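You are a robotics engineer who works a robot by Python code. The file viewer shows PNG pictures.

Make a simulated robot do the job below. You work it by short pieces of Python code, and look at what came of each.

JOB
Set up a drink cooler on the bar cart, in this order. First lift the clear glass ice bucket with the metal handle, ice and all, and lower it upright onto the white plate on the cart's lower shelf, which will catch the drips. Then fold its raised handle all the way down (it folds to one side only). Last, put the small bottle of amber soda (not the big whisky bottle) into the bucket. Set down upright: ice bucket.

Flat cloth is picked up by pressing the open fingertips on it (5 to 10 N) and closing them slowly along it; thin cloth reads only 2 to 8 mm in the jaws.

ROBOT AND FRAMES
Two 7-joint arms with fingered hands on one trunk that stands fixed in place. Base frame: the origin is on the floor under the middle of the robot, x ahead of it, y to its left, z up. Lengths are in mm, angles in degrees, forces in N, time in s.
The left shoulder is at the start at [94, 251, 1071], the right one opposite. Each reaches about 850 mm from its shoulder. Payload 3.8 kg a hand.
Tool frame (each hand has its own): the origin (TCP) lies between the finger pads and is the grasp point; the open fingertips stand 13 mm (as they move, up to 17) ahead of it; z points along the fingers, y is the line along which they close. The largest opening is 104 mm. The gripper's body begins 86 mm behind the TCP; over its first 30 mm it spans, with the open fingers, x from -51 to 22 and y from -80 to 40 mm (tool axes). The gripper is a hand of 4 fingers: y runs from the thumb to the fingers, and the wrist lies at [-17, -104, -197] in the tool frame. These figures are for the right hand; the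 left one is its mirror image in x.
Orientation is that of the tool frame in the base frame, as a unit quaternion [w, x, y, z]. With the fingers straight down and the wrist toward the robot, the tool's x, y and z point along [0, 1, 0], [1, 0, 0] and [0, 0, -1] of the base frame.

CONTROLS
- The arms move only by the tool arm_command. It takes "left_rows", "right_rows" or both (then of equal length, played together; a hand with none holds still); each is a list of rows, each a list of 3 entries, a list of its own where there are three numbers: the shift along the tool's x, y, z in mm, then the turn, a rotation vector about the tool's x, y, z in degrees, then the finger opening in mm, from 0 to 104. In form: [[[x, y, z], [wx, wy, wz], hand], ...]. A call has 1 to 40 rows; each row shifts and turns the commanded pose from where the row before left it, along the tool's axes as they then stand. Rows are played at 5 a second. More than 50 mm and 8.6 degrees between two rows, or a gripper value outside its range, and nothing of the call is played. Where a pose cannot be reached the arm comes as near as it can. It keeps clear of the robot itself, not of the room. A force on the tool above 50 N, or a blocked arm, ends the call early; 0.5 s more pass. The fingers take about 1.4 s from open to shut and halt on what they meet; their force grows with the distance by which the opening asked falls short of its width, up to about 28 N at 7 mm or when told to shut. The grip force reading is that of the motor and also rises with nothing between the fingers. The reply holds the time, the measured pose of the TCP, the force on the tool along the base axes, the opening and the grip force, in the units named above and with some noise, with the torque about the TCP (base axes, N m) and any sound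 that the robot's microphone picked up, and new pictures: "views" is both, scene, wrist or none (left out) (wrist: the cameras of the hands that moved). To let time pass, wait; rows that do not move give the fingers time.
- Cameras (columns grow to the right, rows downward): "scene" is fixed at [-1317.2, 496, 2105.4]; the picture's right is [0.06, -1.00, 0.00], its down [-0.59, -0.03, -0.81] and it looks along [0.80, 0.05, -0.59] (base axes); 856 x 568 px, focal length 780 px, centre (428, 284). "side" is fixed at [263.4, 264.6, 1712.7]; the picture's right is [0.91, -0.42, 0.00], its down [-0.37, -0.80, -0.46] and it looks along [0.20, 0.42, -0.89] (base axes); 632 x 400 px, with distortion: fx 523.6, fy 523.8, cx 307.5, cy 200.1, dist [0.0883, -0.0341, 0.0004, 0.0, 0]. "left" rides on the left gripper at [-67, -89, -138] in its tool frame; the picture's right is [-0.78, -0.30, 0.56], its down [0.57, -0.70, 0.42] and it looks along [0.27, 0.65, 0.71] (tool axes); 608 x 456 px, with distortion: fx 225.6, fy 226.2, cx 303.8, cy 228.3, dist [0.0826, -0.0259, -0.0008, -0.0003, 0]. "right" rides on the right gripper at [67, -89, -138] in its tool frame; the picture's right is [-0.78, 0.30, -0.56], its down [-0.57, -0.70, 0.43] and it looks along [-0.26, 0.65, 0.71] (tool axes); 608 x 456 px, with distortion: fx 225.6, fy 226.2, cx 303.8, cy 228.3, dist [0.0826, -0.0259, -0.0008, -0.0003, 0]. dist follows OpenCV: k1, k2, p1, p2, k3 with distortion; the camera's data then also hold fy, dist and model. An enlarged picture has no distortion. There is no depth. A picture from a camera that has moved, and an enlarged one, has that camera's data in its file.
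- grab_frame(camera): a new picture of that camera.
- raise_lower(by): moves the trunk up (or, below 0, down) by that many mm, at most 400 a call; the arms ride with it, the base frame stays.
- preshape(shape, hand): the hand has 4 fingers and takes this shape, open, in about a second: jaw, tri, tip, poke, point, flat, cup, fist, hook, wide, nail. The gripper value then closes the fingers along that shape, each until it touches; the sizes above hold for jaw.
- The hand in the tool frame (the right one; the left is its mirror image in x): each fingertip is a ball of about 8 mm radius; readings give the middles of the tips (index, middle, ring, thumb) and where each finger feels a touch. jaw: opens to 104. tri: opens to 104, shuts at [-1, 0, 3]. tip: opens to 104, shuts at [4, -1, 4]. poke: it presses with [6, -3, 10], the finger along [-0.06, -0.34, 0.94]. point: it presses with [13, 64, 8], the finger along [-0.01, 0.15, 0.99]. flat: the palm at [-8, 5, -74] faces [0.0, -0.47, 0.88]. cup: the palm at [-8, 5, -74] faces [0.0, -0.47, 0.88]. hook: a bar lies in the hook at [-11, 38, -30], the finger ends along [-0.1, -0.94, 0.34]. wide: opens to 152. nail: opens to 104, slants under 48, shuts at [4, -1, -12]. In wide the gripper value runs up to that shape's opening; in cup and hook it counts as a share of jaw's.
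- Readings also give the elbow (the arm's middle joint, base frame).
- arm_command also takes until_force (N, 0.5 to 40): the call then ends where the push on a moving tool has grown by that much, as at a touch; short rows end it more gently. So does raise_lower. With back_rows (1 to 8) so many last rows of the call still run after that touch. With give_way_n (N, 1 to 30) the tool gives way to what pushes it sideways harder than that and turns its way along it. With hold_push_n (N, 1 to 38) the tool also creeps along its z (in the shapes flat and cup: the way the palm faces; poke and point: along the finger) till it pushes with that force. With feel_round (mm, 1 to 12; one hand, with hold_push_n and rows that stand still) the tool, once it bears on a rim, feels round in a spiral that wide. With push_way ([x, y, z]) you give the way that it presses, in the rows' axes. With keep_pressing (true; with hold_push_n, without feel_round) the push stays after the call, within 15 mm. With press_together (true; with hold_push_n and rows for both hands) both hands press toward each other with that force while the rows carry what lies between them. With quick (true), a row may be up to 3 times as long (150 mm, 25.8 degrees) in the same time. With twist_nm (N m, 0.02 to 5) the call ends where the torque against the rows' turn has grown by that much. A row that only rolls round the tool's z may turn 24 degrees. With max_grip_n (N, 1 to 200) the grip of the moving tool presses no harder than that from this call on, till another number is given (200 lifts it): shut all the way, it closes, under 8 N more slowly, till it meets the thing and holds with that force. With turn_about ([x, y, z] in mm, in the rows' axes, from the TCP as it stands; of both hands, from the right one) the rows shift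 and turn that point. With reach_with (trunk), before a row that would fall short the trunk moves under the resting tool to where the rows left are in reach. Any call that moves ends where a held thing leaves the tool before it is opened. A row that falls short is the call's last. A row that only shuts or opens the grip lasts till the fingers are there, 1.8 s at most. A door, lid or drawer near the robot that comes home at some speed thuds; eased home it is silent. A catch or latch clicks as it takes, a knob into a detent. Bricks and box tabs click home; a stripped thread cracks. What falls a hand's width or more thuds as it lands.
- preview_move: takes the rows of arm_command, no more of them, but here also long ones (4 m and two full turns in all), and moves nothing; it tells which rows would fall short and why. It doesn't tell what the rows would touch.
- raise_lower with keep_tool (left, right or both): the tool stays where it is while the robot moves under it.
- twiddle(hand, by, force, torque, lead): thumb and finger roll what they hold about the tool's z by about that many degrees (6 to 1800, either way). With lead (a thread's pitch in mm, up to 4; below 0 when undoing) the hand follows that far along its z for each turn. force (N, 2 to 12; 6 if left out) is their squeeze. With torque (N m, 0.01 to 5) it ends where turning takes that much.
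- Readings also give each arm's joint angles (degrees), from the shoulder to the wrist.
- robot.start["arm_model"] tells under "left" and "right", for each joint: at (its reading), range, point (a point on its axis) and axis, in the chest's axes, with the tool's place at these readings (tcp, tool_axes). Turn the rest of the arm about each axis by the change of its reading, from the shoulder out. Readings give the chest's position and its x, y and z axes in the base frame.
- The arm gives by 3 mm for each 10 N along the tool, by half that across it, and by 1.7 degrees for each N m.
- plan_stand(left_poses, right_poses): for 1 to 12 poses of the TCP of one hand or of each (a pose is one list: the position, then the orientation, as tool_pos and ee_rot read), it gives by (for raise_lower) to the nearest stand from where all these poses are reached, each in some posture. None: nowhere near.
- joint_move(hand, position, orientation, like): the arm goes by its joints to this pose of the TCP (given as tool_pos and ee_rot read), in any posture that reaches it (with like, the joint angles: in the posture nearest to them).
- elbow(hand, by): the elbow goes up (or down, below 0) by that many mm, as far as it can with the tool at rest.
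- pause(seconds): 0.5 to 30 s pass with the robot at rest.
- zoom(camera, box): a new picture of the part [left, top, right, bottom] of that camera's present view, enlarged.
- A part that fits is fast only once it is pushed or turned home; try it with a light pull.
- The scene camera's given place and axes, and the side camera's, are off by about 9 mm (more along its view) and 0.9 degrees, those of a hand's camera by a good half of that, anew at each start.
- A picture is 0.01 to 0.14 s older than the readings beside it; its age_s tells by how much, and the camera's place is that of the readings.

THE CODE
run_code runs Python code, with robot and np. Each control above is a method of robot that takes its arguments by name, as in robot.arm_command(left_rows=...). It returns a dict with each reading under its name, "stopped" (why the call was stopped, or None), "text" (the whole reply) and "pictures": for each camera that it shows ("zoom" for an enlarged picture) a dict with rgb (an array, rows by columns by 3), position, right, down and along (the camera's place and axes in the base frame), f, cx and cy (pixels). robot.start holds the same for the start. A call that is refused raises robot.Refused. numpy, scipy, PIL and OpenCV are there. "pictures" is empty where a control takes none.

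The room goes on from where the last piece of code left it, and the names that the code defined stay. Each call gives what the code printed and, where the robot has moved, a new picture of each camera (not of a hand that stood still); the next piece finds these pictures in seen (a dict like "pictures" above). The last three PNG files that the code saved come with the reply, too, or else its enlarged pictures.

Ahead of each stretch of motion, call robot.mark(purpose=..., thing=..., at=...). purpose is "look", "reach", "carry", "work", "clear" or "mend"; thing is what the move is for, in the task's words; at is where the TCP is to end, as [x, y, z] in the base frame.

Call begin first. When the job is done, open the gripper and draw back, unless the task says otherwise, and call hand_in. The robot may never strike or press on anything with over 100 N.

Request:
begin()

```text
The code runs in /workdir/runs/start0.
time_s: 0.0
left_tool_pos: [353.3, 422.4, 1110.2]
left_ee_rot: [0.0, 0.707, 0.708, -0.001]
left_contact_force: [0.0, -0.7, 0.1]
left_moment: [-0.01, -0.01, -0.01]
left_opening: 103.6
left_gripper_force: 0.0
left_shape: jaw
left_fingertips: [[-12.0, 58.6, 2.2], [11.4, 59.7, 4.0], [35.2, 60.1, 0.2], [0.2, -60.1, 0.4]]
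left_joint angles: [22.8, 86.7, 47.4, 125.2, 100.4, -109.3, 35.0]
left_elbow: [113.6, 572.6, 1078.2]
right_tool_pos: [536.9, 14.3, 1118.6]
right_ee_rot: [0.0, 0.707, 0.707, -0.001]
right_contact_force: [-0.5, 0.1, 0.4]
right_moment: [0.03, 0.01, -0.02]
right_opening: 103.2
right_gripper_force: 0.0
right_shape: jaw
right_fingertips: [[12.1, 59.6, 2.1], [-10.8, 60.3, 3.1], [-34.9, 59.9, -0.6], [0.0, -60.2, 0.6]]
right_joint angles: [130.6, 11.3, -80.8, 89.3, -97.9, 97.5, -103.2]
right_elbow: [369.8, -286.1, 1232.8]
trunk travel left (down, up): [-225.0, 531.0]
chest position: [77.9, 2.1, 1074.0]
chest axes: [[0.9797, 0.0001, -0.2004], [-0.0004, 1.0, -0.0015], [0.2004, 0.0015, 0.9797]]
at 0 s; pictures: scene, right, left, side
```

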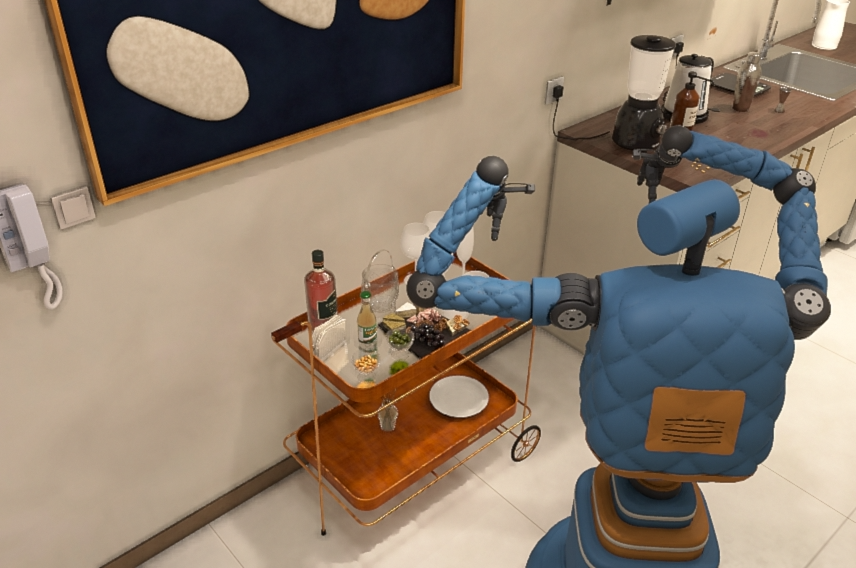

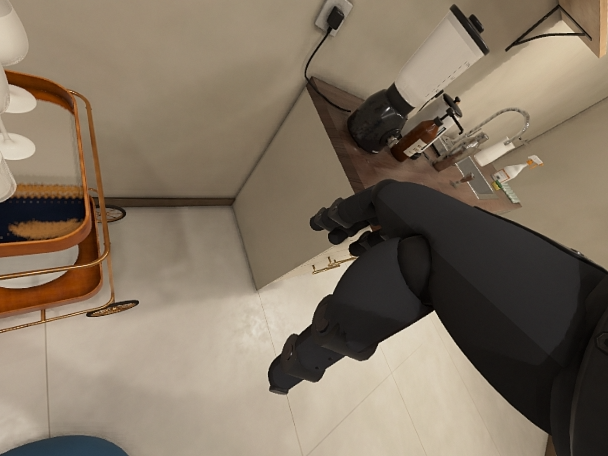

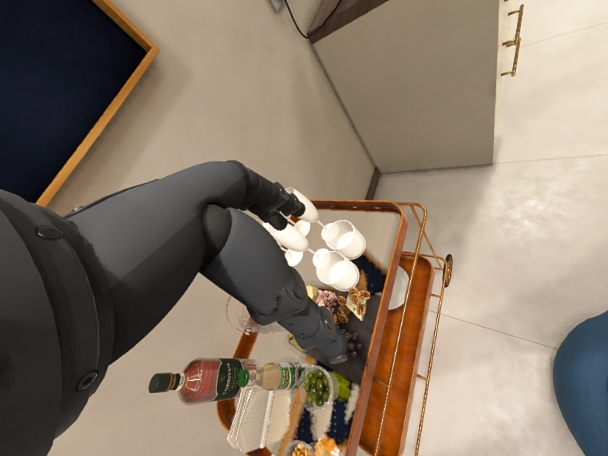

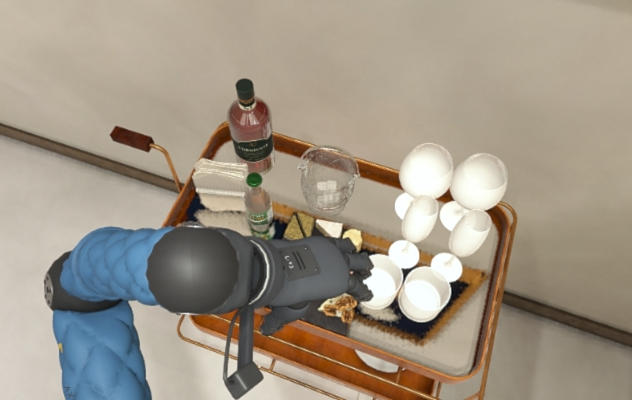

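```python
import numpy as np, cv2
from PIL import Image
print(robot.start.keys())
for k,v in robot.start['pictures'].items():
    print(k,{a:b for a,b in v.items() if a!='rgb'})
print(robot.start['arm_model'])
z1=robot.zoom(camera='scene',box=[260,200,560,540])
z2=robot.zoom(camera='scene',box=[330,230,440,360])
z3=robot.zoom(camera='side',box=[210,110,400,260])
for z in (z1,z2,z3):
    print({a:b for a,b in z['pictures']['zoom'].items() if a!='rgb'}, z['pictures']['zoom']['rgb'].shape)
```

```text
dict_keys(['stopped', 'text', 'time_s', 'left_tool_pos', 'left_ee_rot', 'left_contact_force', 'left_moment', 'left_opening', 'left_gripper_force', 'left_shape', 'left_fingertips', 'left_joint angles', 'left_elbow', 'right_tool_pos', 'right_ee_rot', 'right_contact_force', 'right_moment', 'right_opening', 'right_gripper_force', 'right_shape', 'right_fingertips', 'right_joint angles', 'right_elbow', 'trunk travel left (down, up)', 'chest position', 'chest axes', 'pictures', 'arm_model'])
scene {'position': array([-1317.2,   496. ,  2105.4]), 'right': array([ 0.0568, -0.9984,  0.    ]), 'down': array([-0.5915, -0.0336, -0.8056]), 'along': array([ 0.8043,  0.0457, -0.5925]), 'f': 780.3, 'cx': 428.0, 'cy': 284.0, 'age_s': 0.127}
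right {'position': array([ 447.7,   83.1, 1257.8]), 'right': array([ 0.298 , -0.775 ,  0.5572]), 'down': array([-0.7015, -0.5737, -0.4228]), 'along': array([ 0.6474, -0.2649, -0.7147]), 'f': 225.6, 'cx': 303.8, 'cy': 228.3, 'fy': 226.2, 'dist': array([ 0.0826, -0.0259, -0.0008, -0.0003,  0.    ]), 'model': 'radial', 'age_s': 0.101}
left {'position': array([ 264.7,  355.4, 1247.9]), 'right': array([-0.2962, -0.7765, -0.5561]), 'down': array([-0.7012,  0.5722, -0.4254]), 'along': array([ 0.6485,  0.264 , -0.714 ]), 'f': 225.6, 'cx': 303.8, 'cy': 228.3, 'fy': 226.2, 'dist': array([ 0.0826, -0.0259, -0.0008, -0.0003,  0.    ]), 'model': 'radial', 'age_s': 0.115}
side {'position': array([ 263.4,  264.6, 1712.7]), 'right': array([ 0.9062, -0.4228,  0.    ]), 'down': array([-0.3744, -0.8024, -0.4647]), 'along': array([ 0.1965,  0.4212, -0.8854]), 'f': 523.6, 'cx': 307.5, 'cy': 200.1, 'fy': 523.8, 'dist': array([ 0.0883, -0.0341,  0.0004,  0.    ,  0.    ]), 'model': 'radial', 'age_s': 0.099}
{'left': {'at': [22.78, 86.73, 47.42, 125.18, 100.41, -109.33, 34.95], 'range': [[-66.0, 170.0], [-23.0, 147.0], [-147.0, 147.0], [2.0, 144.0], [-164.0, 164.0], [-115.0, 115.0], [-172.0, 172.0]], 'point': [[16.0, 180.1, 0.6], [16.0, 249.1, 0.7], [18.1, 345.7, -4.2], [33.0, 572.2, 12.1], [64.2, 545.4, 102.9], [117.2, 435.8, 264.6], [158.5, 435.8, 228.3]], 'axis': [[0.0003, -1.0, -0.0014], [0.9206, -0.0003, 0.3905], [-0.022, -0.9985, 0.0511], [0.9417, -0.0378, -0.3343], [-0.2618, 0.5419, -0.7986], [-0.3781, -0.8189, -0.4317], [-0.7513, -0.001, 0.66]], 'slides': [False, False, False, False, False, False, False], 'tcp': [259.3, 419.2, 93.3], 'tool_axes': [[0.0001, 1.0, 0.0016], [0.9792, -0.0004, 0.2028], [0.2028, 0.0016, -0.9792]]}, 'right': {'at': [130.57, 11.28, -80.79, 89.26, -97.93, 97.46,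 -103.16], 'range': [[-66.0, 170.0], [-23.0, 147.0], [-147.0, 147.0], [2.0, 144.0], [-164.0, 164.0], [-115.0, 115.0], [-172.0, 172.0]], 'point': [[16.1, -183.2, 0.1], [16.1, -252.2, 0.0], [88.0, -271.2, 61.9], [256.8, -286.9, 213.7], [283.6, -201.1, 257.0], [293.9, -5.8, 309.0], [335.3, -5.7, 272.7]], 'axis': [[0.0003, -1.0, -0.0014], [0.6531, 0.0013, -0.7573], [0.7427, -0.1962, 0.6402], [-0.6683, -0.1582, 0.7269], [0.051, 0.9651, 0.2569], [-0.6428, 0.2286, -0.7311], [0.7512, 0.0015, -0.66]], 'slides': [False, False, False, False, False, False, False], 'tcp': [436.1, 11.4, 137.8], 'tool_axes': [[-0.0005, 1.0, 0.0017], [0.9792, 0.0002, 0.2027], [0.2027, 0.0018, -0.9792]]}}
{'position': array([-1317.2,   496. ,  2105.4]), 'right': array([ 0.0568, -0.9984,  0.    ]), 'down': array([-0.5915, -0.0336, -0.8056]), 'along': array([ 0.8043,  0.0457, -0.5925]), 'f': 1303.5, 'cx': 458.1, 'cy': 140.3, 'age_s': 0.127} (568, 856, 3)
{'position': array([-1317.2,   496. ,  2105.4]), 'right': array([ 0.0568, -0.9984,  0.    ]), 'down': array([-0.5915, -0.0336, -0.8056]), 'along': array([ 0.8043,  0.0457, -0.5925]), 'f': 3409.2, 'cx': 615.9, 'cy': 235.9, 'age_s': 0.127} (568, 856, 3)
{'position': array([ 263.4,  264.6, 1712.7]), 'right': array([ 0.9062, -0.4228,  0.    ]), 'down': array([-0.3744, -0.8024, -0.4647]), 'along': array([ 0.1965,  0.4212, -0.8854]), 'f': 1385.2, 'cx': 322.4, 'cy': 237.5, 'age_s': 0.099} (396, 632, 3)
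at 0 s; pictures: 002_zoom.png, 003_zoom.png, 004_zoom.png
```

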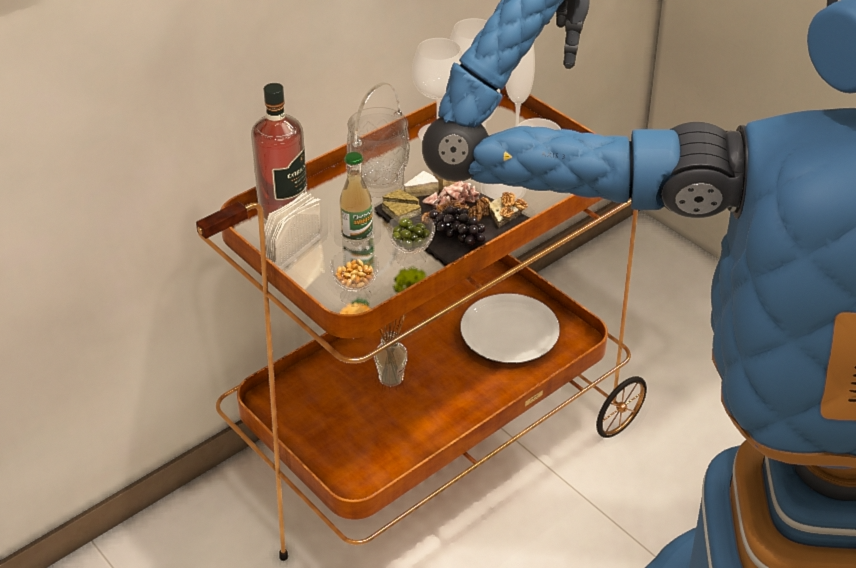

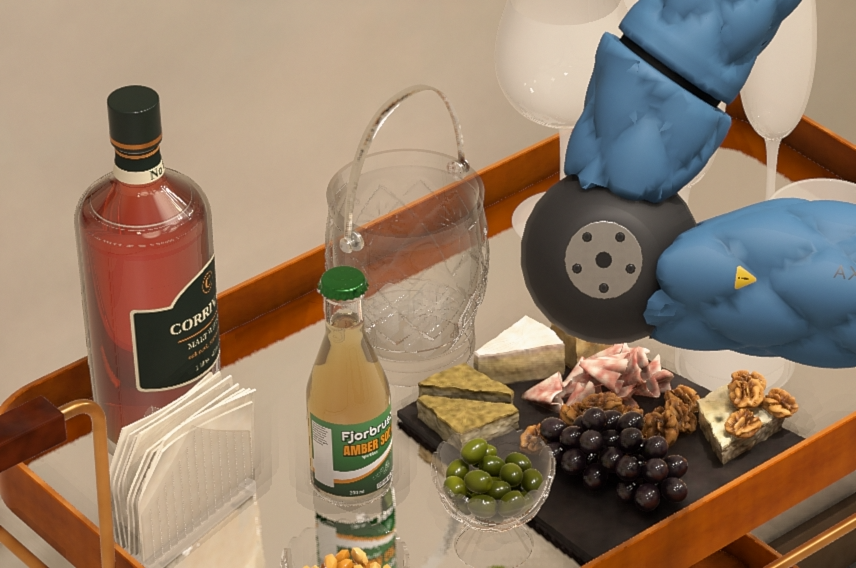

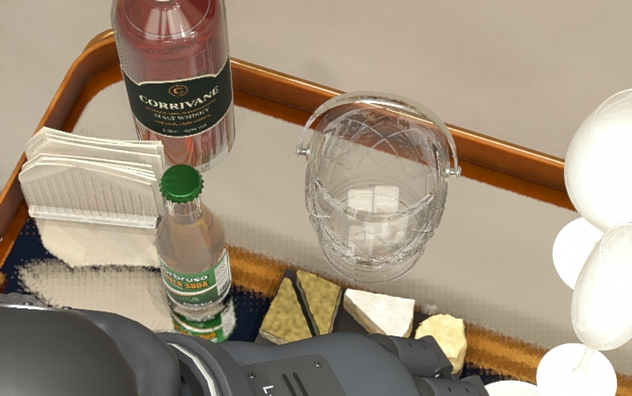

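```python
def ray(c,u,v):
    if 'dist' in c and c['dist'] is not None:
        K=np.array([[c['f'],0,c['cx']],[0,c.get('fy',c['f']),c['cy']],[0,0,1.]])
        x,y=cv2.undistortPoints(np.array([[[u,v]]],float),K,np.array(c['dist'],float))[0,0]
    else:
        x=(u-c['cx'])/c['f']; y=(v-c['cy'])/c['f']
    d=np.array(c['along'])+x*np.array(c['right'])+y*np.array(c['down'])
    return np.array(c['position'],float), d/np.linalg.norm(d)
def tri(*obs):
    A=np.zeros((3,3));b=np.zeros(3);R=[]
    for c,u,v in obs:
        p,d=ray(c,u,v);M=np.eye(3)-np.outer(d,d);A+=M;b+=M@p;R.append((p,M))
    X=np.linalg.solve(A,b)
    return X.round(1),[round(float(np.linalg.norm(M@(X-p))),1) for p,M in R]
def onz(c,u,v,z):
    p,d=ray(c,u,v);return (p+d*(z-p[2])/d[2]).round(1)
def proj(c,X):
    X=np.atleast_2d(np.array(X,float))-np.array(c['position'])
    x=X@c['right'];y=X@c['down'];z=X@c['along']
    x=x/z;y=y/z
    if 'dist' in c and c['dist'] is not None:
        k1,k2,p1,p2,k3=c['dist'];r2=x*x+y*y;k=1+k1*r2+k2*r2*r2+k3*r2**3
        x,y=x*k+2*p1*x*y+p2*(r2+2*x*x),y*k+p1*(r2+2*y*y)+2*p2*x*y
    return np.stack([c['f']*x+c['cx'],c.get('fy',c['f'])*y+c['cy']],1)
def zm(cam,box):
    return robot.zoom(camera=cam,box=box)['pictures']['zoom']
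Z1=z1['pictures']['zoom'];Z2=z2['pictures']['zoom'];Z3=z3['pictures']['zoom']
S0=robot.start['pictures']
Z4=zm('side',[278,135,382,215])
Z5=zm('scene',[400,340,560,470])
Z6=zm('left',[200,180,460,456])
```

```text
at 0 s; pictures: 005_zoom.png, 006_zoom.png, 007_zoom.png
```

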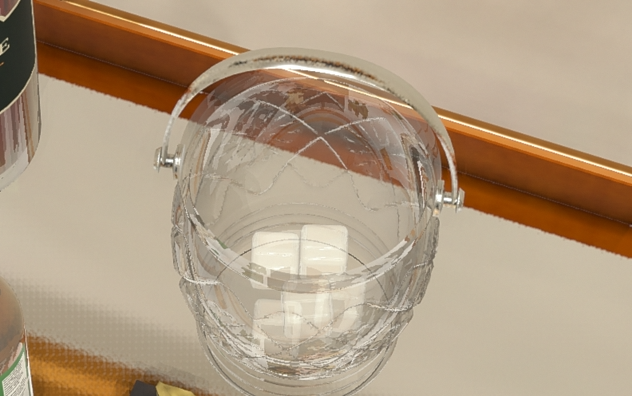

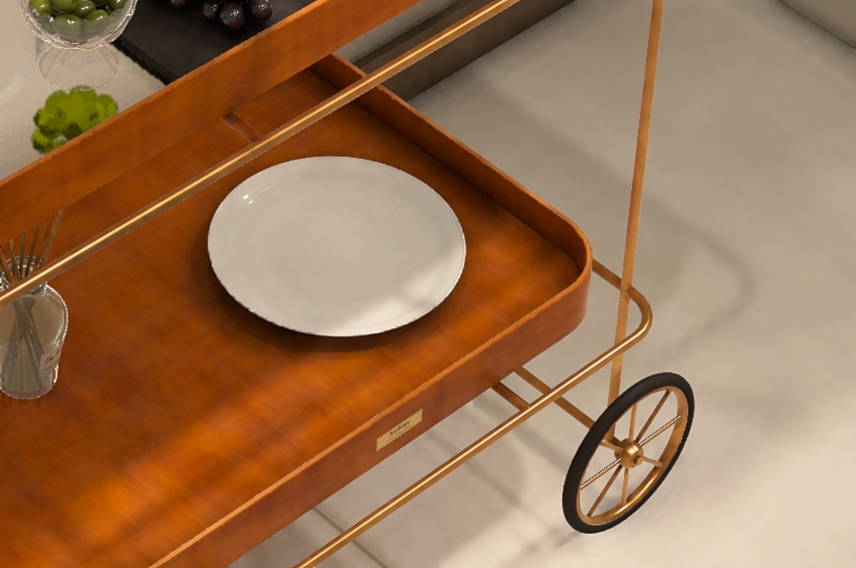

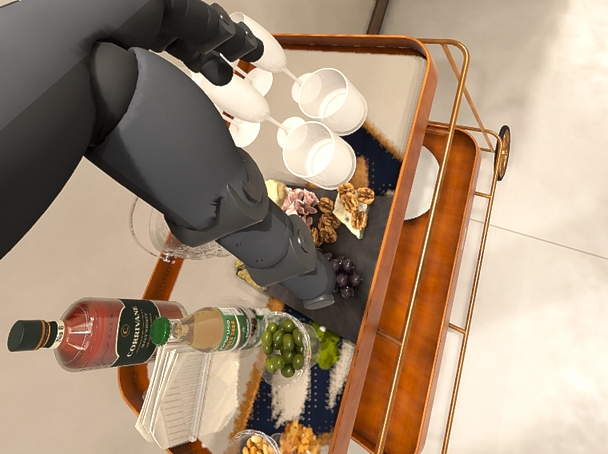

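```python
print('soda cap',tri((Z2,343,279),(Z3,181,182),(Z6,160,331)), tri((Z2,343,279),(Z3,181,182)))
print('whisky cap',tri((Z2,133,97),(S0['side'],245,85),(Z6,14,335)))
print('pivot L',tri((Z2,346,243),(Z4,158,158)))
print('pivot R',tri((Z2,465,165),(Z4,462,201)))
print('handle top',tri((Z2,408,91),(Z4,318,57)))
print('wheel hub',tri((Z5,632,456),(Z6,504,153),(S0['right'],112,311)))
print('foot', onz(Z1,283,559,0))
print('wheel bottom', onz(Z5,600,530,0))
Z7=zm('right',[0,40,220,360])
Z8=zm('side',[160,230,540,400])
Z9=zm('scene',[260,300,430,430])
```

```text
soda cap (array([392.8, 772.6, 816.8]), [12.1, 8.1, 13.9]) (array([384.2, 770.4, 816.1]), [7.0, 7.0])
whisky cap (array([438.3, 904.7, 927.1]), [17.6, 7.8, 16.4])
pivot L (array([484.8, 783.5, 770.3]), [8.0, 8.0])
pivot R (array([595.4, 715.7, 758.5]), [8.6, 8.6])
handle top (array([538.2, 746.6, 859. ]), [10.5, 10.5])
wheel hub (array([616.8, 239.5, -10.3]), [13.4, 22.8, 13.9])
foot [183.3 914.    0. ]
wheel bottom [519.4 282.    0. ]
at 0 s; pictures: 008_zoom.png, 009_zoom.png, 010_zoom.png
```

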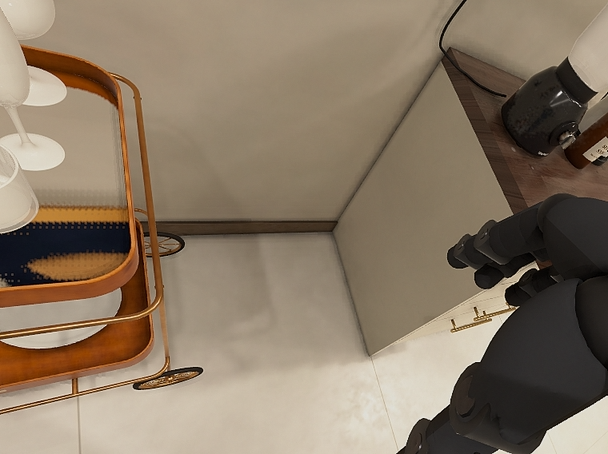

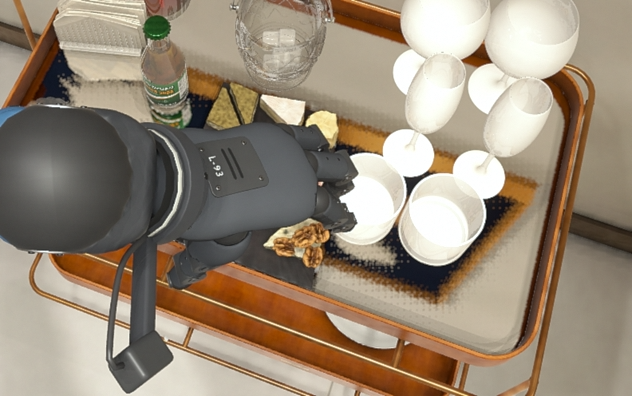

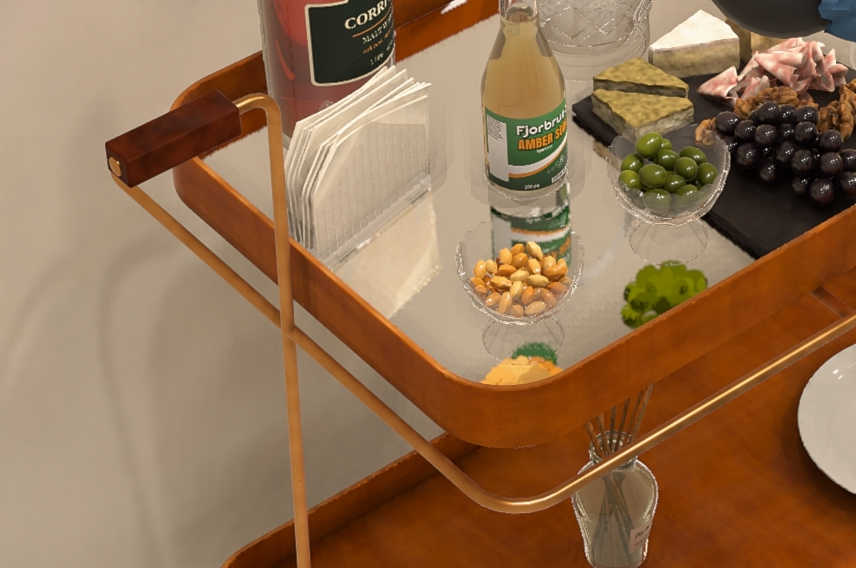

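```python
Za=zm('scene',[440,145,580,245])
Zb=zm('scene',[600,110,830,230])
Zc=zm('side',[120,200,400,400])
def quat2R(q):
    from scipy.spatial.transform import Rotation as Rr
    return Rr.from_quat([q[1],q[2],q[3],q[0]]).as_matrix()
from scipy.spatial.transform import Rotation as Rot
st=robot.start
for h,sx in (('left',1),('right',-1)):
    R=quat2R(st[h+'_ee_rot']);p=np.array(st[h+'_tool_pos'])
    w=p+R@np.array([17*sx,-104,-197.])
    tips=[p+R@np.array(t) for t in st[h+'_fingertips']]
    print(h,'wrist',w, 'Za',proj(Za,w),'Zb',proj(Zb,w),'Zc',proj(Zc,w))
    print(' tips Za',proj(Za,tips).round(0).tolist(),'Zb',proj(Zb,tips).round(0).tolist(),'Zc',proj(Zc,tips).round(0).tolist(), 'own',proj(S0[h],tips).round(0).tolist())
```

```text
left wrist [ 249.55441059  439.53171527 1307.32269532] Za [[334.5244742   67.47270063]] Zb [[-396.14010084  235.20269012]] Zc [[198.22211287 130.06217632]]
 tips Za [[374.0, 305.0], [321.0, 306.0], [268.0, 296.0], [350.0, 441.0]] Zb [[-371.0, 391.0], [-405.0, 391.0], [-440.0, 385.0], [-386.0, 480.0]] Zc [[532.0, 182.0], [515.0, 148.0], [498.0, 113.0], [341.0, 247.0]] own [[295.0, 215.0], [277.0, 230.0], [256.0, 242.0], [332.0, 361.0]]
right wrist [ 433.17876291   -2.42123709 1315.7707514 ] Za [[1390.28273598 -125.35266183]] Zb [[295.62930174 108.85682989]] Zc [[1437.28571576 1291.63898709]]
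 tips Za [[1179.0, 117.0], [1227.0, 119.0], [1280.0, 114.0], [1250.0, 238.0]] Zb [[157.0, 267.0], [189.0, 269.0], [223.0, 265.0], [204.0, 347.0]] Zc [[1266.0, 731.0], [1304.0, 785.0], [1351.0, 847.0], [1087.0, 901.0]] own [[314.0, 215.0], [331.0, 229.0], [352.0, 242.0], [277.0, 361.0]]
at 0 s; pictures: 011_zoom.png, 012_zoom.png, 013_zoom.png
```

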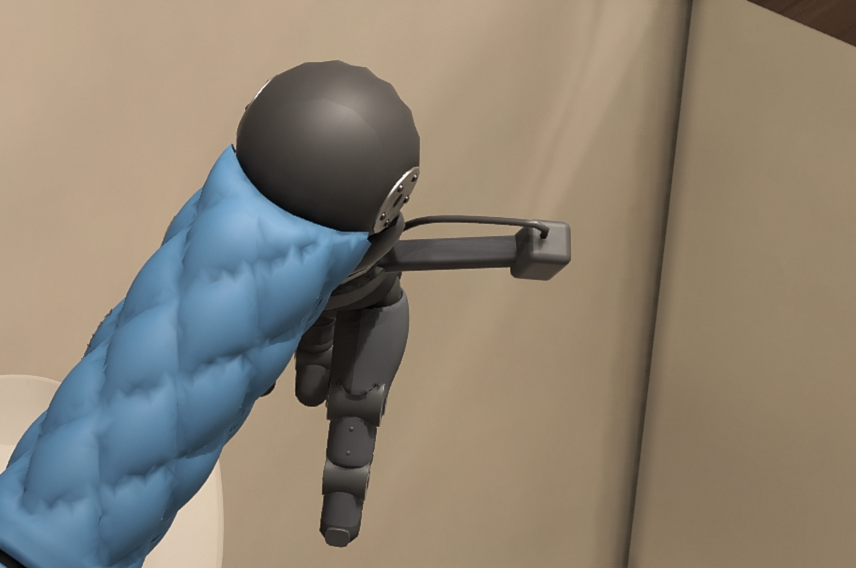

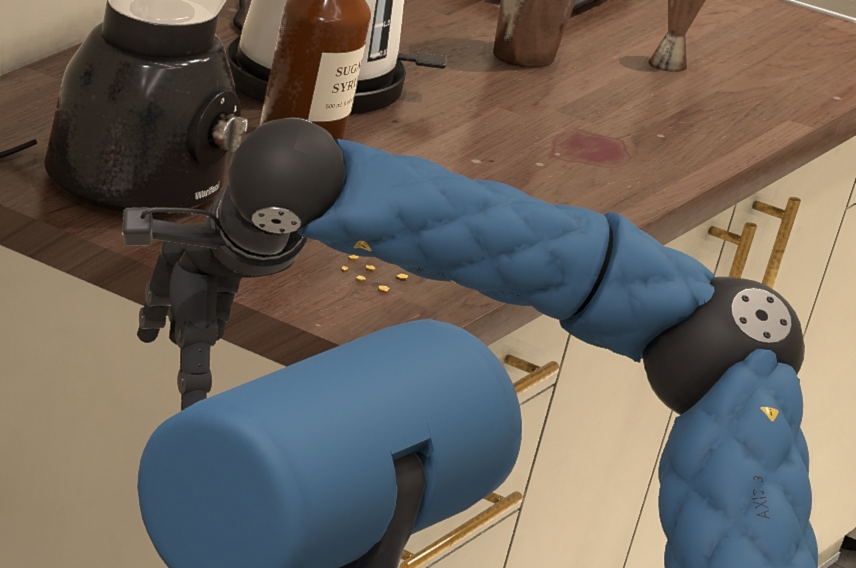

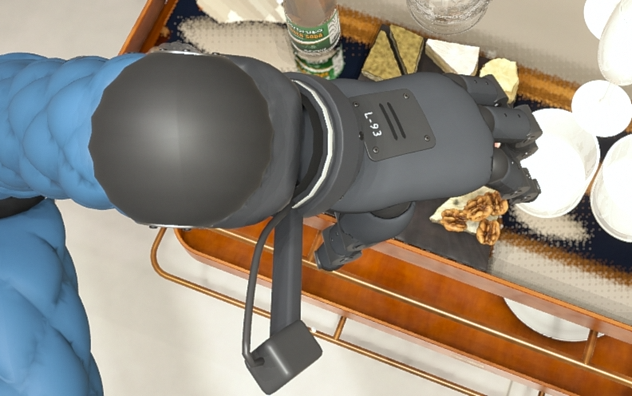

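```python
from scipy.optimize import least_squares
# camera tag helper
def tag(c,name):
    c['cam']=name; return c
for c in (Z1,Z2,Z5,Z9,Za,Zb,S0['scene']): tag(c,'scene')
for c in (Z3,Z4,Z8,Zc,S0['side']): tag(c,'side')
for c in (Z6,S0['left']): tag(c,'left')
for c in (Z7,S0['right']): tag(c,'right')
CAMS=['scene','side','left','right']
corr={k:np.zeros(6) for k in CAMS}
def fix(c,co=None):
    e=(co or corr)[c['cam']]
    M=np.stack([c['right'],c['down'],c['along']],1)
    M2=M@Rot.from_rotvec(np.radians(e[3:])).as_matrix()
    d={k:v for k,v in c.items() if k!='rgb'}
    d['position']=np.array(c['position'])+M@e[:3];d['right'],d['down'],d['along']=M2.T
    return d
def T(*obs): return tri(*[(fix(c),u,v) for c,u,v in obs])
def ONZ(c,u,v,z): return onz(fix(c),u,v,z)
def P(c,X): return proj(fix(c),X)
RL=quat2R(st['left_ee_rot']);pL=np.array(st['left_tool_pos']);RR=quat2R(st['right_ee_rot']);pR=np.array(st['right_tool_pos'])
known=[ # point, sigma mm, obs
 (pL+RL@[17,-104,-197],1.5,[(Za,328,148),(Zc,180,140)]),
 (pR+RR@[-17,-104,-197],1.5,[(Zb,287,176)]),
 (pL+RL@st['left_fingertips'][3],2.5,[(Za,340,528),(Zc,330,256)]),
 (pL+RL@st['left_fingertips'][1],2.5,[(Za,312,388)]),
 (pR+RR@st['right_fingertips'][0],2.5,[(Zb,148,331)]),
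 (np.array(st['left_elbow']),4,[(Z2,609,256)]),
 (np.array(st['right_elbow']),5,[(Zb,724,348)]),
]
pts={
 'soda':[(Z2,343,278),(Z3,181,181),(Z6,159,331)],
 'whisky':[(Z2,133,97),(S0['side'],244.5,85),(Z6,14,335)],
 'pivL':[(Z2,346,243),(Z4,158,158)],
 'pivR':[(Z2,466,165),(Z4,461,201)],
 'topbarR':[(Z5,259,143),(Z6,454,126),(Z8,396,367)],
 'lowbarR':[(Z5,528,409),(Z6,493,196),(Z7,75,399)],
 'lowbarL':[(Z1,476,463),(Z6,466,332),(Z8,184,348)],
 'hub':[(Z5,634,458),(Z6,506,153),(Z7,169,380)],
 'cornerTop':[(S0['scene'],557,135),(S0['right'],307.5,77.5),(S0['left'],309,37)],
 'cornerFloor':[(S0['right'],233,205),(S0['left'],380,172)],
 'cabFloor':[(S0['right'],257,290),(S0['left'],494,164)],
}
zfix={'cornerFloor':0,'cabFloor':0}
def BA(verbose=True):
    global corr
    names=list(pts)
    X0=[T(*pts[n])[0] for n in names]
    x0=np.concatenate([np.concatenate([corr[k] for k in CAMS]),np.ravel(X0)])
    def res(x,det=False):
        co={k:x[6*i:6*i+6] for i,k in enumerate(CAMS)}
        r=[];D={}
        for k in CAMS:
            s=(6,6,9,.6,.6,.6) if k in('scene','side') else (3.5,3.5,5,.35,.35,.35)
            r+=list(co[k]/np.array(s))
        def one(X,c,u,v,s):
            f=fix(c,co);dist=np.linalg.norm(X-f['position'])
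            e=(proj(f,X)[0]-[u,v])*dist/c['f']
            return e, np.hypot(s,1.2*dist/c['f'])
        for j,(X,s,ob) in enumerate(known):
            for c,u,v in ob:
                e,sg=one(X,c,u,v,s);r+=list(e/sg);D.setdefault('k%d'%j,[]).append(e.round(1).tolist())
        for j,n in enumerate(names):
            X=x[24+3*j:27+3*j]
            for c,u,v in pts[n]:
                e,sg=one(X,c,u,v,0.7);r+=list(e/sg);D.setdefault(n,[]).append(e.round(1).tolist())
            if n in zfix: r.append((X[2]-zfix[n])/3)
        return D if det else np.array(r)
    s=least_squares(res,x0,loss='soft_l1',f_scale=1.5)
    corr={k:s.x[6*i:6*i+6] for i,k in enumerate(CAMS)}
    D=res(s.x,True)
    out={n:s.x[24+3*j:27+3*j].round(1) for j,n in enumerate(names)}
    if verbose:
        for k in CAMS: print(k,corr[k].round(2))
        for n in D: print(n,out.get(n,''),D[n])
    return out
W=BA()
print('foot',ONZ(Z1,283,559,0))
```

```text
scene [-3.65  1.19 -0.51  1.03  0.34 -0.8 ]
side [ 1.92 -1.09 20.14 -0.03  0.17 -0.09]
left [-3.    8.04 -0.73 -0.29 -0.02 -0.05]
right [-1.74 -2.    1.3   0.06 -0.31  0.54]
k0  [[-0.8, 1.5], [-0.2, -0.6]]
k1  [[-0.0, -0.3]]
k2  [[-1.5, -1.8], [0.7, 0.2]]
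k3  [[-1.7, 0.4]]
k4  [[-0.5, -0.1]]
k5  [[1.8, -1.2]]
k6  [[5.3, 5.5]]
soda [387.5 754.3 853.4] [[0.1, 0.1], [-0.2, 0.0], [-0.3, -0.4]]
whisky [433.4 887.6 951. ] [[0.1, 0.0], [-0.0, -1.6], [0.5, 0.3]]
pivL [482.1 765.6 812.6] [[-0.1, -0.0], [0.0, 0.0]]
pivR [582.4 697.6 810.8] [[-0.9, -0.6], [0.1, 0.7]]
topbarR [533.8 357.3 463.2] [[189.4, 0.1], [-7.6, 59.0], [0.0, -2.3]]
lowbarR [483.6 336.4 245.5] [[0.4, 0.2], [1.4, 0.7], [-1.9, -8.3]]
lowbarL [288.5 537.2 244.4] [[-1.0, -0.3], [0.6, -0.1], [0.2, 0.4]]
hub [598.8 239.2  78.3] [[-0.7, -0.1], [1.5, -1.6], [2.7, 5.0]]
cornerTop [1395.7  164.9  886.2] [[-0.4, 0.7], [-0.6, 2.3], [-3.7, -2.2]]
cornerFloor [ 1.3837e+03  1.5110e+02 -2.0000e-01] [[-3.9, -4.3], [5.3, -3.2]]
cabFloor [ 9.724e+02 -2.494e+02 -1.000e-01] [[-2.1, 1.9], [-1.1, -3.0]]
foot [236.4 898.5   0. ]
at 0 s; pictures: none, as the robot has not moved
```

```python
pts['topbarR']=[(Z6,454,126),(Z8,396,367)]
pts['lowbarR']=[(Z5,528,409),(Z6,493,196)]
W=BA()
Y1=tag(zm('left',[370,190,480,320]),'left')
Y2=tag(zm('side',[330,310,520,400]),'side')
Y3=tag(zm('right',[0,200,150,340]),'right')
```

```text
scene [-3.2   0.39 -2.62  1.01  0.3  -0.75]
side [ 1.290e+00 -1.620e+00  1.019e+01 -1.000e-02  5.100e-01  3.400e-01]
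left [-2.87  3.87  2.24 -0.3  -0.02 -0.04]
right [-1.2  -0.88  2.12  0.21 -0.25  0.21]
k0  [[-0.5, 1.9], [0.3, -0.6]]
k1  [[-0.1, -0.4]]
k2  [[-1.0, -1.7], [-0.5, -1.2]]
k3  [[-1.1, 0.5]]
k4  [[-0.2, -0.3]]
k5  [[2.4, -1.0]]
k6  [[5.2, 5.0]]
soda [393.2 756.3 849.4] [[-0.0, 0.0], [-0.0, 0.2], [-0.4, -0.2]]
whisky [439.6 890.3 947.8] [[-0.1, -0.4], [-0.7, 0.3], [1.0, 0.3]]
pivL [489.7 767.8 807.2] [[0.1, 0.0], [-0.0, -0.0]]
pivR [591.8 698.9 804. ] [[-0.2, -0.1], [0.0, 0.2]]
topbarR [482.3 333.2 707.5] [[-1.1, 0.1], [-0.1, 0.8]]
lowbarR [490.8 337.2 237.2] [[0.4, 0.0], [-2.1, 1.3]]
lowbarL [292.5 536.9 238. ] [[0.9, 0.3], [1.0, 1.0], [0.5, -1.4]]
hub [602.9 239.3  72.5] [[0.0, -0.0], [0.7, 1.6], [0.5, -1.4]]
cornerTop [1385.1  166.3  890.4] [[0.1, 0.9], [-0.6, 2.1], [-4.2, -1.8]]
cornerFloor [ 1.386e+03  1.501e+02 -1.000e-01] [[-3.1, -5.1], [5.8, -2.1]]
cabFloor [ 9.764e+02 -2.512e+02 -1.000e-01] [[-3.2, 0.6], [-0.1, -3.5]]
at 0 s; pictures: 014_zoom.png, 015_zoom.png, 016_zoom.png
```

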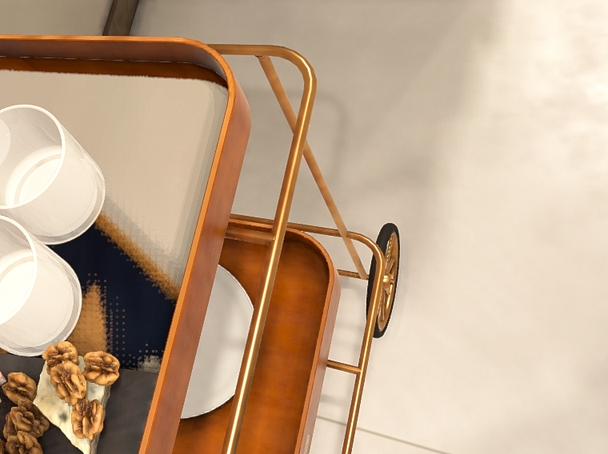

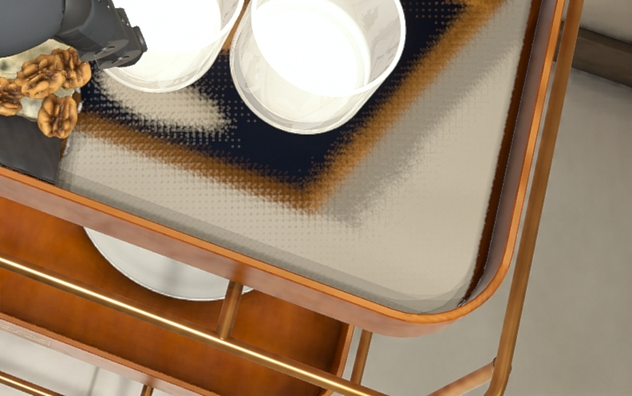

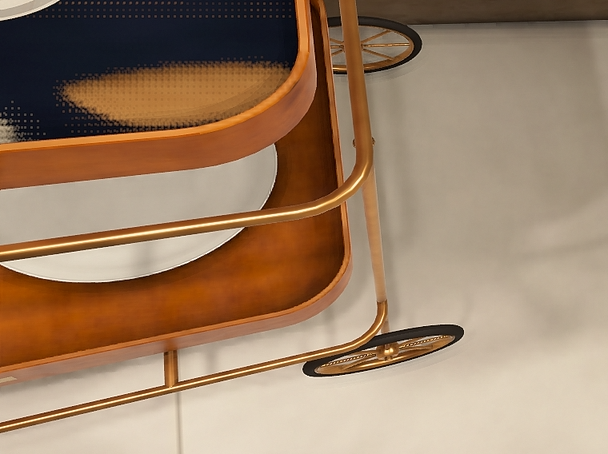

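```python
pts['topbarR']=[(Y1,277,238),(Y2,222,345),(Z5,259,143)]
pts['lowbarR']=[(Z5,528,409),(Y1,362,371),(Y3,172,387)]
pts['hub']=[(Z5,634,458),(Y1,394,281),(Y3,390,354)]
W=BA()
def fitline(obs,z0):
    # horizontal line: angle a, offset d, height z
    def res(x):
        n=np.array([np.cos(x[0]),np.sin(x[0])]);r=[]
        for c,u,v in obs:
            p,d=ray(fix(c),u,v);t=np.array([-n[1],n[0],0]);q=np.array([n[0]*x[1],n[1]*x[1],x[2]])
            m=np.cross(d,t);r.append((p-q)@m/np.linalg.norm(m))
        return r
    s=least_squares(res,[0.78,550,z0]);return np.degrees(s.x[0]).round(1),s.x[1:].round(1),np.round(s.fun,1)
print('top rail',fitline([(Z5,0,299),(Z5,505,3),(Z9,580,481),(Z9,850,325),(Y1,305,120),(Y1,231,450),(Z6,381,452),(Y2,3,263),(Y2,350,390),(Y3,3,253),(Y3,280,215),(Z8,70,303)][:-1],650))
print('top rim',fitline([(Z5,0,186),(Z5,310,3),(Z9,600,355),(Z9,850,210),(Y1,226,130),(Y1,142,450),(Z6,330,450),(Y2,3,172),(Y2,360,304),(Y3,3,148),(Y3,180,133)],700))
print('top bottom edge',fitline([(Z5,0,243),(Z5,410,3),(Z9,600,416),(Y1,246,150),(Y1,169,450),(Y2,3,197),(Y2,340,322),(Y3,3,188),(Y3,200,167)],650))
print('low rail',fitline([(Z5,305,564),(Z5,600,361),(Y1,377,290),(Y1,348,450),(Y3,3,427),(Y3,290,362),(Z6,445,450)],240))
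print('low rim',fitline([(Z5,155,566),(Z5,540,312),(Y1,333,300),(Y1,300,450),(Y3,3,372),(Y3,270,317),(Y2,3,318)],280))
def fitcirc(obs,x0):
    def res(x):
        return [np.linalg.norm(ONZ(c,u,v,x[2])[:2].astype(float)-x[:2])-x[3] for c,u,v in obs]
    def onzf(c,u,v,z):
        p,d=ray(fix(c),u,v);return p+d*(z-p[2])/d[2]
    s=least_squares(lambda x:[np.linalg.norm(onzf(c,u,v,x[2])[:2]-x[:2])-x[3] for c,u,v in obs],x0);return s.x.round(1),s.fun.round(1)
print('plate',fitcirc([(Z5,208,243),(Z5,335,156),(Z5,466,247),(Z5,340,336),(Z5,250,177),(Z5,430,186),(Z5,425,313),(Z5,245,304),(Y1,220,265),(Y1,252,310),(Y1,232,400),(Y1,184,418),(Y2,85,230),(Y2,140,285),(Y2,205,301),(Y3,10,268),(Y3,90,282),(Y3,200,258),(Y3,277,160)],[520,480,260,100]))
```

```text
scene [-3.84  0.89 -1.63  1.02  0.33 -0.8 ]
side [ 1.6  -1.18 21.27  0.    0.16 -0.5 ]
left [-1.26  8.56 -2.72 -0.24 -0.06  0.02]
right [-1.44 -1.23 -1.51 -0.02 -0.47  0.38]
k0  [[-0.5, 1.5], [-0.5, -0.8]]
k1  [[-0.0, -0.3]]
k2  [[-1.2, -2.0], [-0.0, 0.6]]
k3  [[-1.4, 0.3]]
k4  [[-0.3, -0.2]]
k5  [[2.1, -1.3]]
k6  [[5.2, 5.5]]
soda [386.9 754.5 853.3] [[0.2, 0.3], [-0.3, -0.0], [-1.0, -0.9]]
whisky [432.5 887.8 951.1] [[0.2, 0.2], [0.8, -2.0], [0.1, 0.5]]
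pivL [481.4 766.2 812.9] [[-0.2, -0.1], [0.0, 0.2]]
pivR [582.  698.6 811.1] [[-1.6, -0.9], [0.1, 1.2]]
topbarR [533.6 354.9 463.2] [[0.1, 43.0], [0.7, -2.0], [192.2, -0.1]]
lowbarR [481.2 338.  247.5] [[-0.7, -0.1], [2.5, 0.0], [0.0, -1.0]]
lowbarL [289.3 537.  242.2] [[-0.5, -0.1], [-1.2, -3.1], [-1.9, 1.2]]
hub [595.1 239.   80.9] [[0.2, 0.2], [-1.5, -1.2], [-0.4, 1.3]]
cornerTop [1379.9  165.8  891.2] [[0.7, 2.5], [0.8, 0.6], [-4.7, -0.9]]
cornerFloor [ 1.3789e+03  1.5150e+02 -1.0000e-01] [[-0.8, -5.2], [5.4, 0.7]]
cabFloor [ 968.5 -249.5   -0. ] [[-0.2, 0.7], [-0.5, -0.6]]
top rail (np.float64(44.9), array([584.8, 663.8]), array([ 1.4,  0.5,  0.7, -1. , -0.4, -0.5, -2. ,  1.6,  4.2, -1.8, -2.7]))
top rim (np.float64(44.7), array([621.6, 713.5]), array([-1.4,  3.4, -1.3,  1. , -1. ,  0. , -0.1,  1.1,  2.2, -1.9, -2. ]))
top bottom edge (np.float64(44.7), array([619.8, 667. ]), array([ 0.3,  3. , -1.8, -0.7,  0.7,  0.7,  2.1, -2.1, -2.1]))
low rail (np.float64(44.8), array([580.3, 242.8]), array([-0.2,  0.6,  2.1,  1. , -1. , -2.7,  0.1]))
low rim (np.float64(44.2), array([616.5, 288.2]), array([-1. ,  1.7, -1.1, -0.7, -2.8, -0.7,  4.7]))
plate (array([608.7, 486.1, 285. ,  98.4]), array([-1. ,  0.5,  2.8,  1.9, -1. ,  2.6,  1.5, -1.3, -1.4, -3.6,  3.7,
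        1.9, -4.3, -5.4, -4.7,  2.4,  2.3,  2.8,  0.3]))
at 0 s; pictures: none, as the robot has not moved
```

```python
pts['topbarR']=[(Y1,277,238),(Y2,222,345)]
lines={
'toprail':[(Z5,0,299),(Z5,505,3),(Z9,580,481),(Z9,850,325),(Y1,305,120),(Y1,231,450),(Z6,381,452),(Y2,3,263),(Y2,350,390),(Y3,3,253),(Y3,280,215)],
'toprim':[(Z5,0,186),(Z5,310,3),(Z9,600,355),(Z9,850,210),(Y1,226,130),(Y1,142,450),(Z6,330,450),(Y2,3,172),(Y2,360,304),(Y3,3,148),(Y3,180,133)],
'topbot':[(Z5,0,243),(Z5,410,3),(Z9,600,416),(Y1,246,150),(Y1,169,450),(Y2,3,197),(Y2,340,322),(Y3,3,188),(Y3,200,167)],
'lowrail':[(Z5,305,564),(Z5,600,361),(Y1,377,290),(Y1,348,450),(Y3,3,427),(Y3,290,362),(Z6,445,450)],
'lowrim':[(Z5,155,566),(Z5,540,312),(Y1,333,300),(Y1,300,450),(Y3,3,372),(Y3,270,317),(Y2,3,318)]}
line0={'toprail':[584,663],'toprim':[621,713],'topbot':[620,667],'lowrail':[580,242],'lowrim':[617,288]}
circs={'plate':[(Z5,208,243),(Z5,335,156),(Z5,466,247),(Z5,340,336),(Z5,250,177),(Z5,430,186),(Z5,425,313),(Z5,245,304),(Y1,220,265),(Y1,252,310),(Y1,232,400),(Y1,184,418),(Y2,85,230),(Y2,140,285),(Y2,205,301),(Y3,10,268),(Y3,90,282),(Y3,200,258),(Y3,277,160)]}
circ0={'plate':[608,486,275,98]}
def BA(verbose=True):
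    global corr,ANG
    names=list(pts);ln=list(lines);cn=list(circs)
    X0=[T(*pts[n])[0] for n in names]
    x0=np.concatenate([np.concatenate([corr[k] for k in CAMS]),np.ravel(X0),[0.78],np.ravel([line0[n] for n in ln]),np.ravel([circ0[n] for n in cn])])
    o1=24+3*len(names);o2=o1+1+2*len(ln)
    def res(x,det=False):
        co={k:x[6*i:6*i+6] for i,k in enumerate(CAMS)}
        r=[];D={};cache={}
        def F(c):
            if id(c) not in cache: cache[id(c)]=fix(c,co)
            return cache[id(c)]
        for k in CAMS:
            s=(6,6,9,.6,.6,.6) if k in('scene','side') else (3.5,3.5,5,.35,.35,.35)
            r+=list(co[k]/np.array(s))
        def one(X,c,u,v,s):
            f=F(c);dist=np.linalg.norm(X-f['position'])
            e=(proj(f,X)[0]-[u,v])*dist/c['f']
            return e, np.hypot(s,1.2*dist/c['f'])
        for j,(X,s,ob) in enumerate(known):
            for c,u,v in ob:
                e,sg=one(X,c,u,v,s);r+=list(e/sg);D.setdefault('k%d'%j,[]).append(e.round(1).tolist())
        for j,n in enumerate(names):
            X=x[24+3*j:27+3*j]
            for c,u,v in pts[n]:
                e,sg=one(X,c,u,v,0.7);r+=list(e/sg);D.setdefault(n,[]).append(e.round(1).tolist())
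            if n in zfix: r.append((X[2]-zfix[n])/3)
        a=x[o1];nn=np.array([np.cos(a),np.sin(a)]);t=np.array([-nn[1],nn[0],0])
        for j,n in enumerate(ln):
            dd,z=x[o1+1+2*j:o1+3+2*j];q=np.array([nn[0]*dd,nn[1]*dd,z])
            for c,u,v in lines[n]:
                p,d=ray(F(c),u,v);m=np.cross(d,t);e=(p-q)@m/np.linalg.norm(m);r.append(e/1.5);D.setdefault(n,[]).append(round(e,1))
        for j,n in enumerate(cn):
            cx,cy,z,rad=x[o2+4*j:o2+4+4*j]
            for c,u,v in circs[n]:
                p,d=ray(F(c),u,v);Q=p+d*(z-p[2])/d[2];e=np.hypot(Q[0]-cx,Q[1]-cy)-rad;r.append(e/1.5);D.setdefault(n,[]).append(round(e,1))
        return D if det else np.array(r)
    s=least_squares(res,x0,loss='soft_l1',f_scale=1.5,x_scale='jac')
    corr={k:s.x[6*i:6*i+6] for i,k in enumerate(CAMS)}
    D=res(s.x,True);x=s.x;ANG=x[o1]
    out={n:x[24+3*j:27+3*j].round(1) for j,n in enumerate(names)}
    out.update({n:x[o1+1+2*j:o1+3+2*j].round(1) for j,n in enumerate(ln)})
    out.update({n:x[o2+4*j:o2+4+4*j].round(1) for j,n in enumerate(cn)})
    if verbose:
        for k in CAMS: print(k,corr[k].round(2))
        print('ang',np.degrees(ANG))
        for n in D: print(n,out.get(n,''),np.array(D[n]).tolist())
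    return out
W=BA()
Y4=tag(zm('scene',[352,240,412,330]),'scene')
Y5=tag(zm('left',[205,280,305,355]),'left')
Y6=tag(zm('side',[290,140,370,200]),'side')
```

```text
scene [-3.95 -1.05 -2.86  0.96  0.32 -0.77]
side [ 2.680e+00 -3.230e+00  1.406e+01 -1.500e-01  2.400e-01  1.000e-02]
left [ 2.31  3.7  -4.16 -0.25 -0.27  0.03]
right [-1.71 -2.43  0.63  0.16 -0.31  0.29]
ang 44.902188722446674
k0  [[-0.4, 1.8], [-0.1, 0.0]]
k1  [[-0.1, -0.5]]
k2  [[-1.0, -2.0], [-0.1, -0.4]]
k3  [[-1.2, 0.2]]
k4  [[-0.4, -0.7]]
k5  [[2.4, -1.2]]
k6  [[5.0, 5.1]]
soda [389.7 755.4 850.9] [[0.2, 0.4], [0.2, 0.1], [-1.6, -0.1]]
whisky [435.6 889.2 949.7] [[0.0, -0.3], [-0.2, -1.0], [1.3, 0.7]]
pivL [484.9 766.9 809.8] [[0.1, 0.1], [-0.0, -0.1]]
pivR [586.5 698.5 807.1] [[-0.6, -0.4], [0.1, 0.5]]
topbarR [485.1 335.7 677.6] [[0.6, -0.1], [0.0, -0.5]]
lowbarR [486.4 337.2 240.7] [[0.1, -0.2], [0.0, 1.4], [0.4, -0.3]]
lowbarL [289.6 535.8 239.8] [[1.4, 0.4], [-0.3, 1.7], [0.7, -1.0]]
hub [602.2 237.9  71.6] [[0.8, 0.1], [-4.1, 0.1], [-0.0, 1.6]]
cornerTop [1363.6  166.2  899.5] [[2.5, 0.3], [-1.1, 1.2], [-4.8, 0.1]]
cornerFloor [1386.2  150.6   -0. ] [[-0.8, -4.5], [4.7, 0.5]]
cabFloor [ 974.9 -251.5   -0. ] [[-0.5, 2.2], [-1.6, -1.5]]
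toprail [582.8 666.9] [1.1, -0.2, 0.4, -1.5, 0.3, -0.1, -1.9, -0.1, 0.8, 0.7, 0.0]
toprim [618.8 718. ] [-1.2, 2.6, -1.2, 0.4, -0.7, 0.6, 0.9, 0.4, -0.8, -0.1, -0.3]
topbot [616.4 673. ] [0.1, 1.5, -2.0, -0.3, 1.7, 0.1, -0.9, -0.1, -0.1]
lowrail [582.  239.3] [0.1, 0.1, 1.3, 0.3, 0.1, -1.5, -0.4]
lowrim [615.3 290.7] [0.9, -0.8, -1.7, 0.5, -0.4, 0.2, 1.2]
plate [612.3 484.9 280.1  99.2] [0.2, 0.0, 0.5, 1.1, -0.3, 0.7, -0.3, -0.8, -0.2, -3.6, 1.8, -0.3, -0.2, -0.1, 0.0, 0.0, -0.4, 0.4, 0.2]
at 0 s; pictures: 017_zoom.png, 018_zoom.png, 019_zoom.png
```

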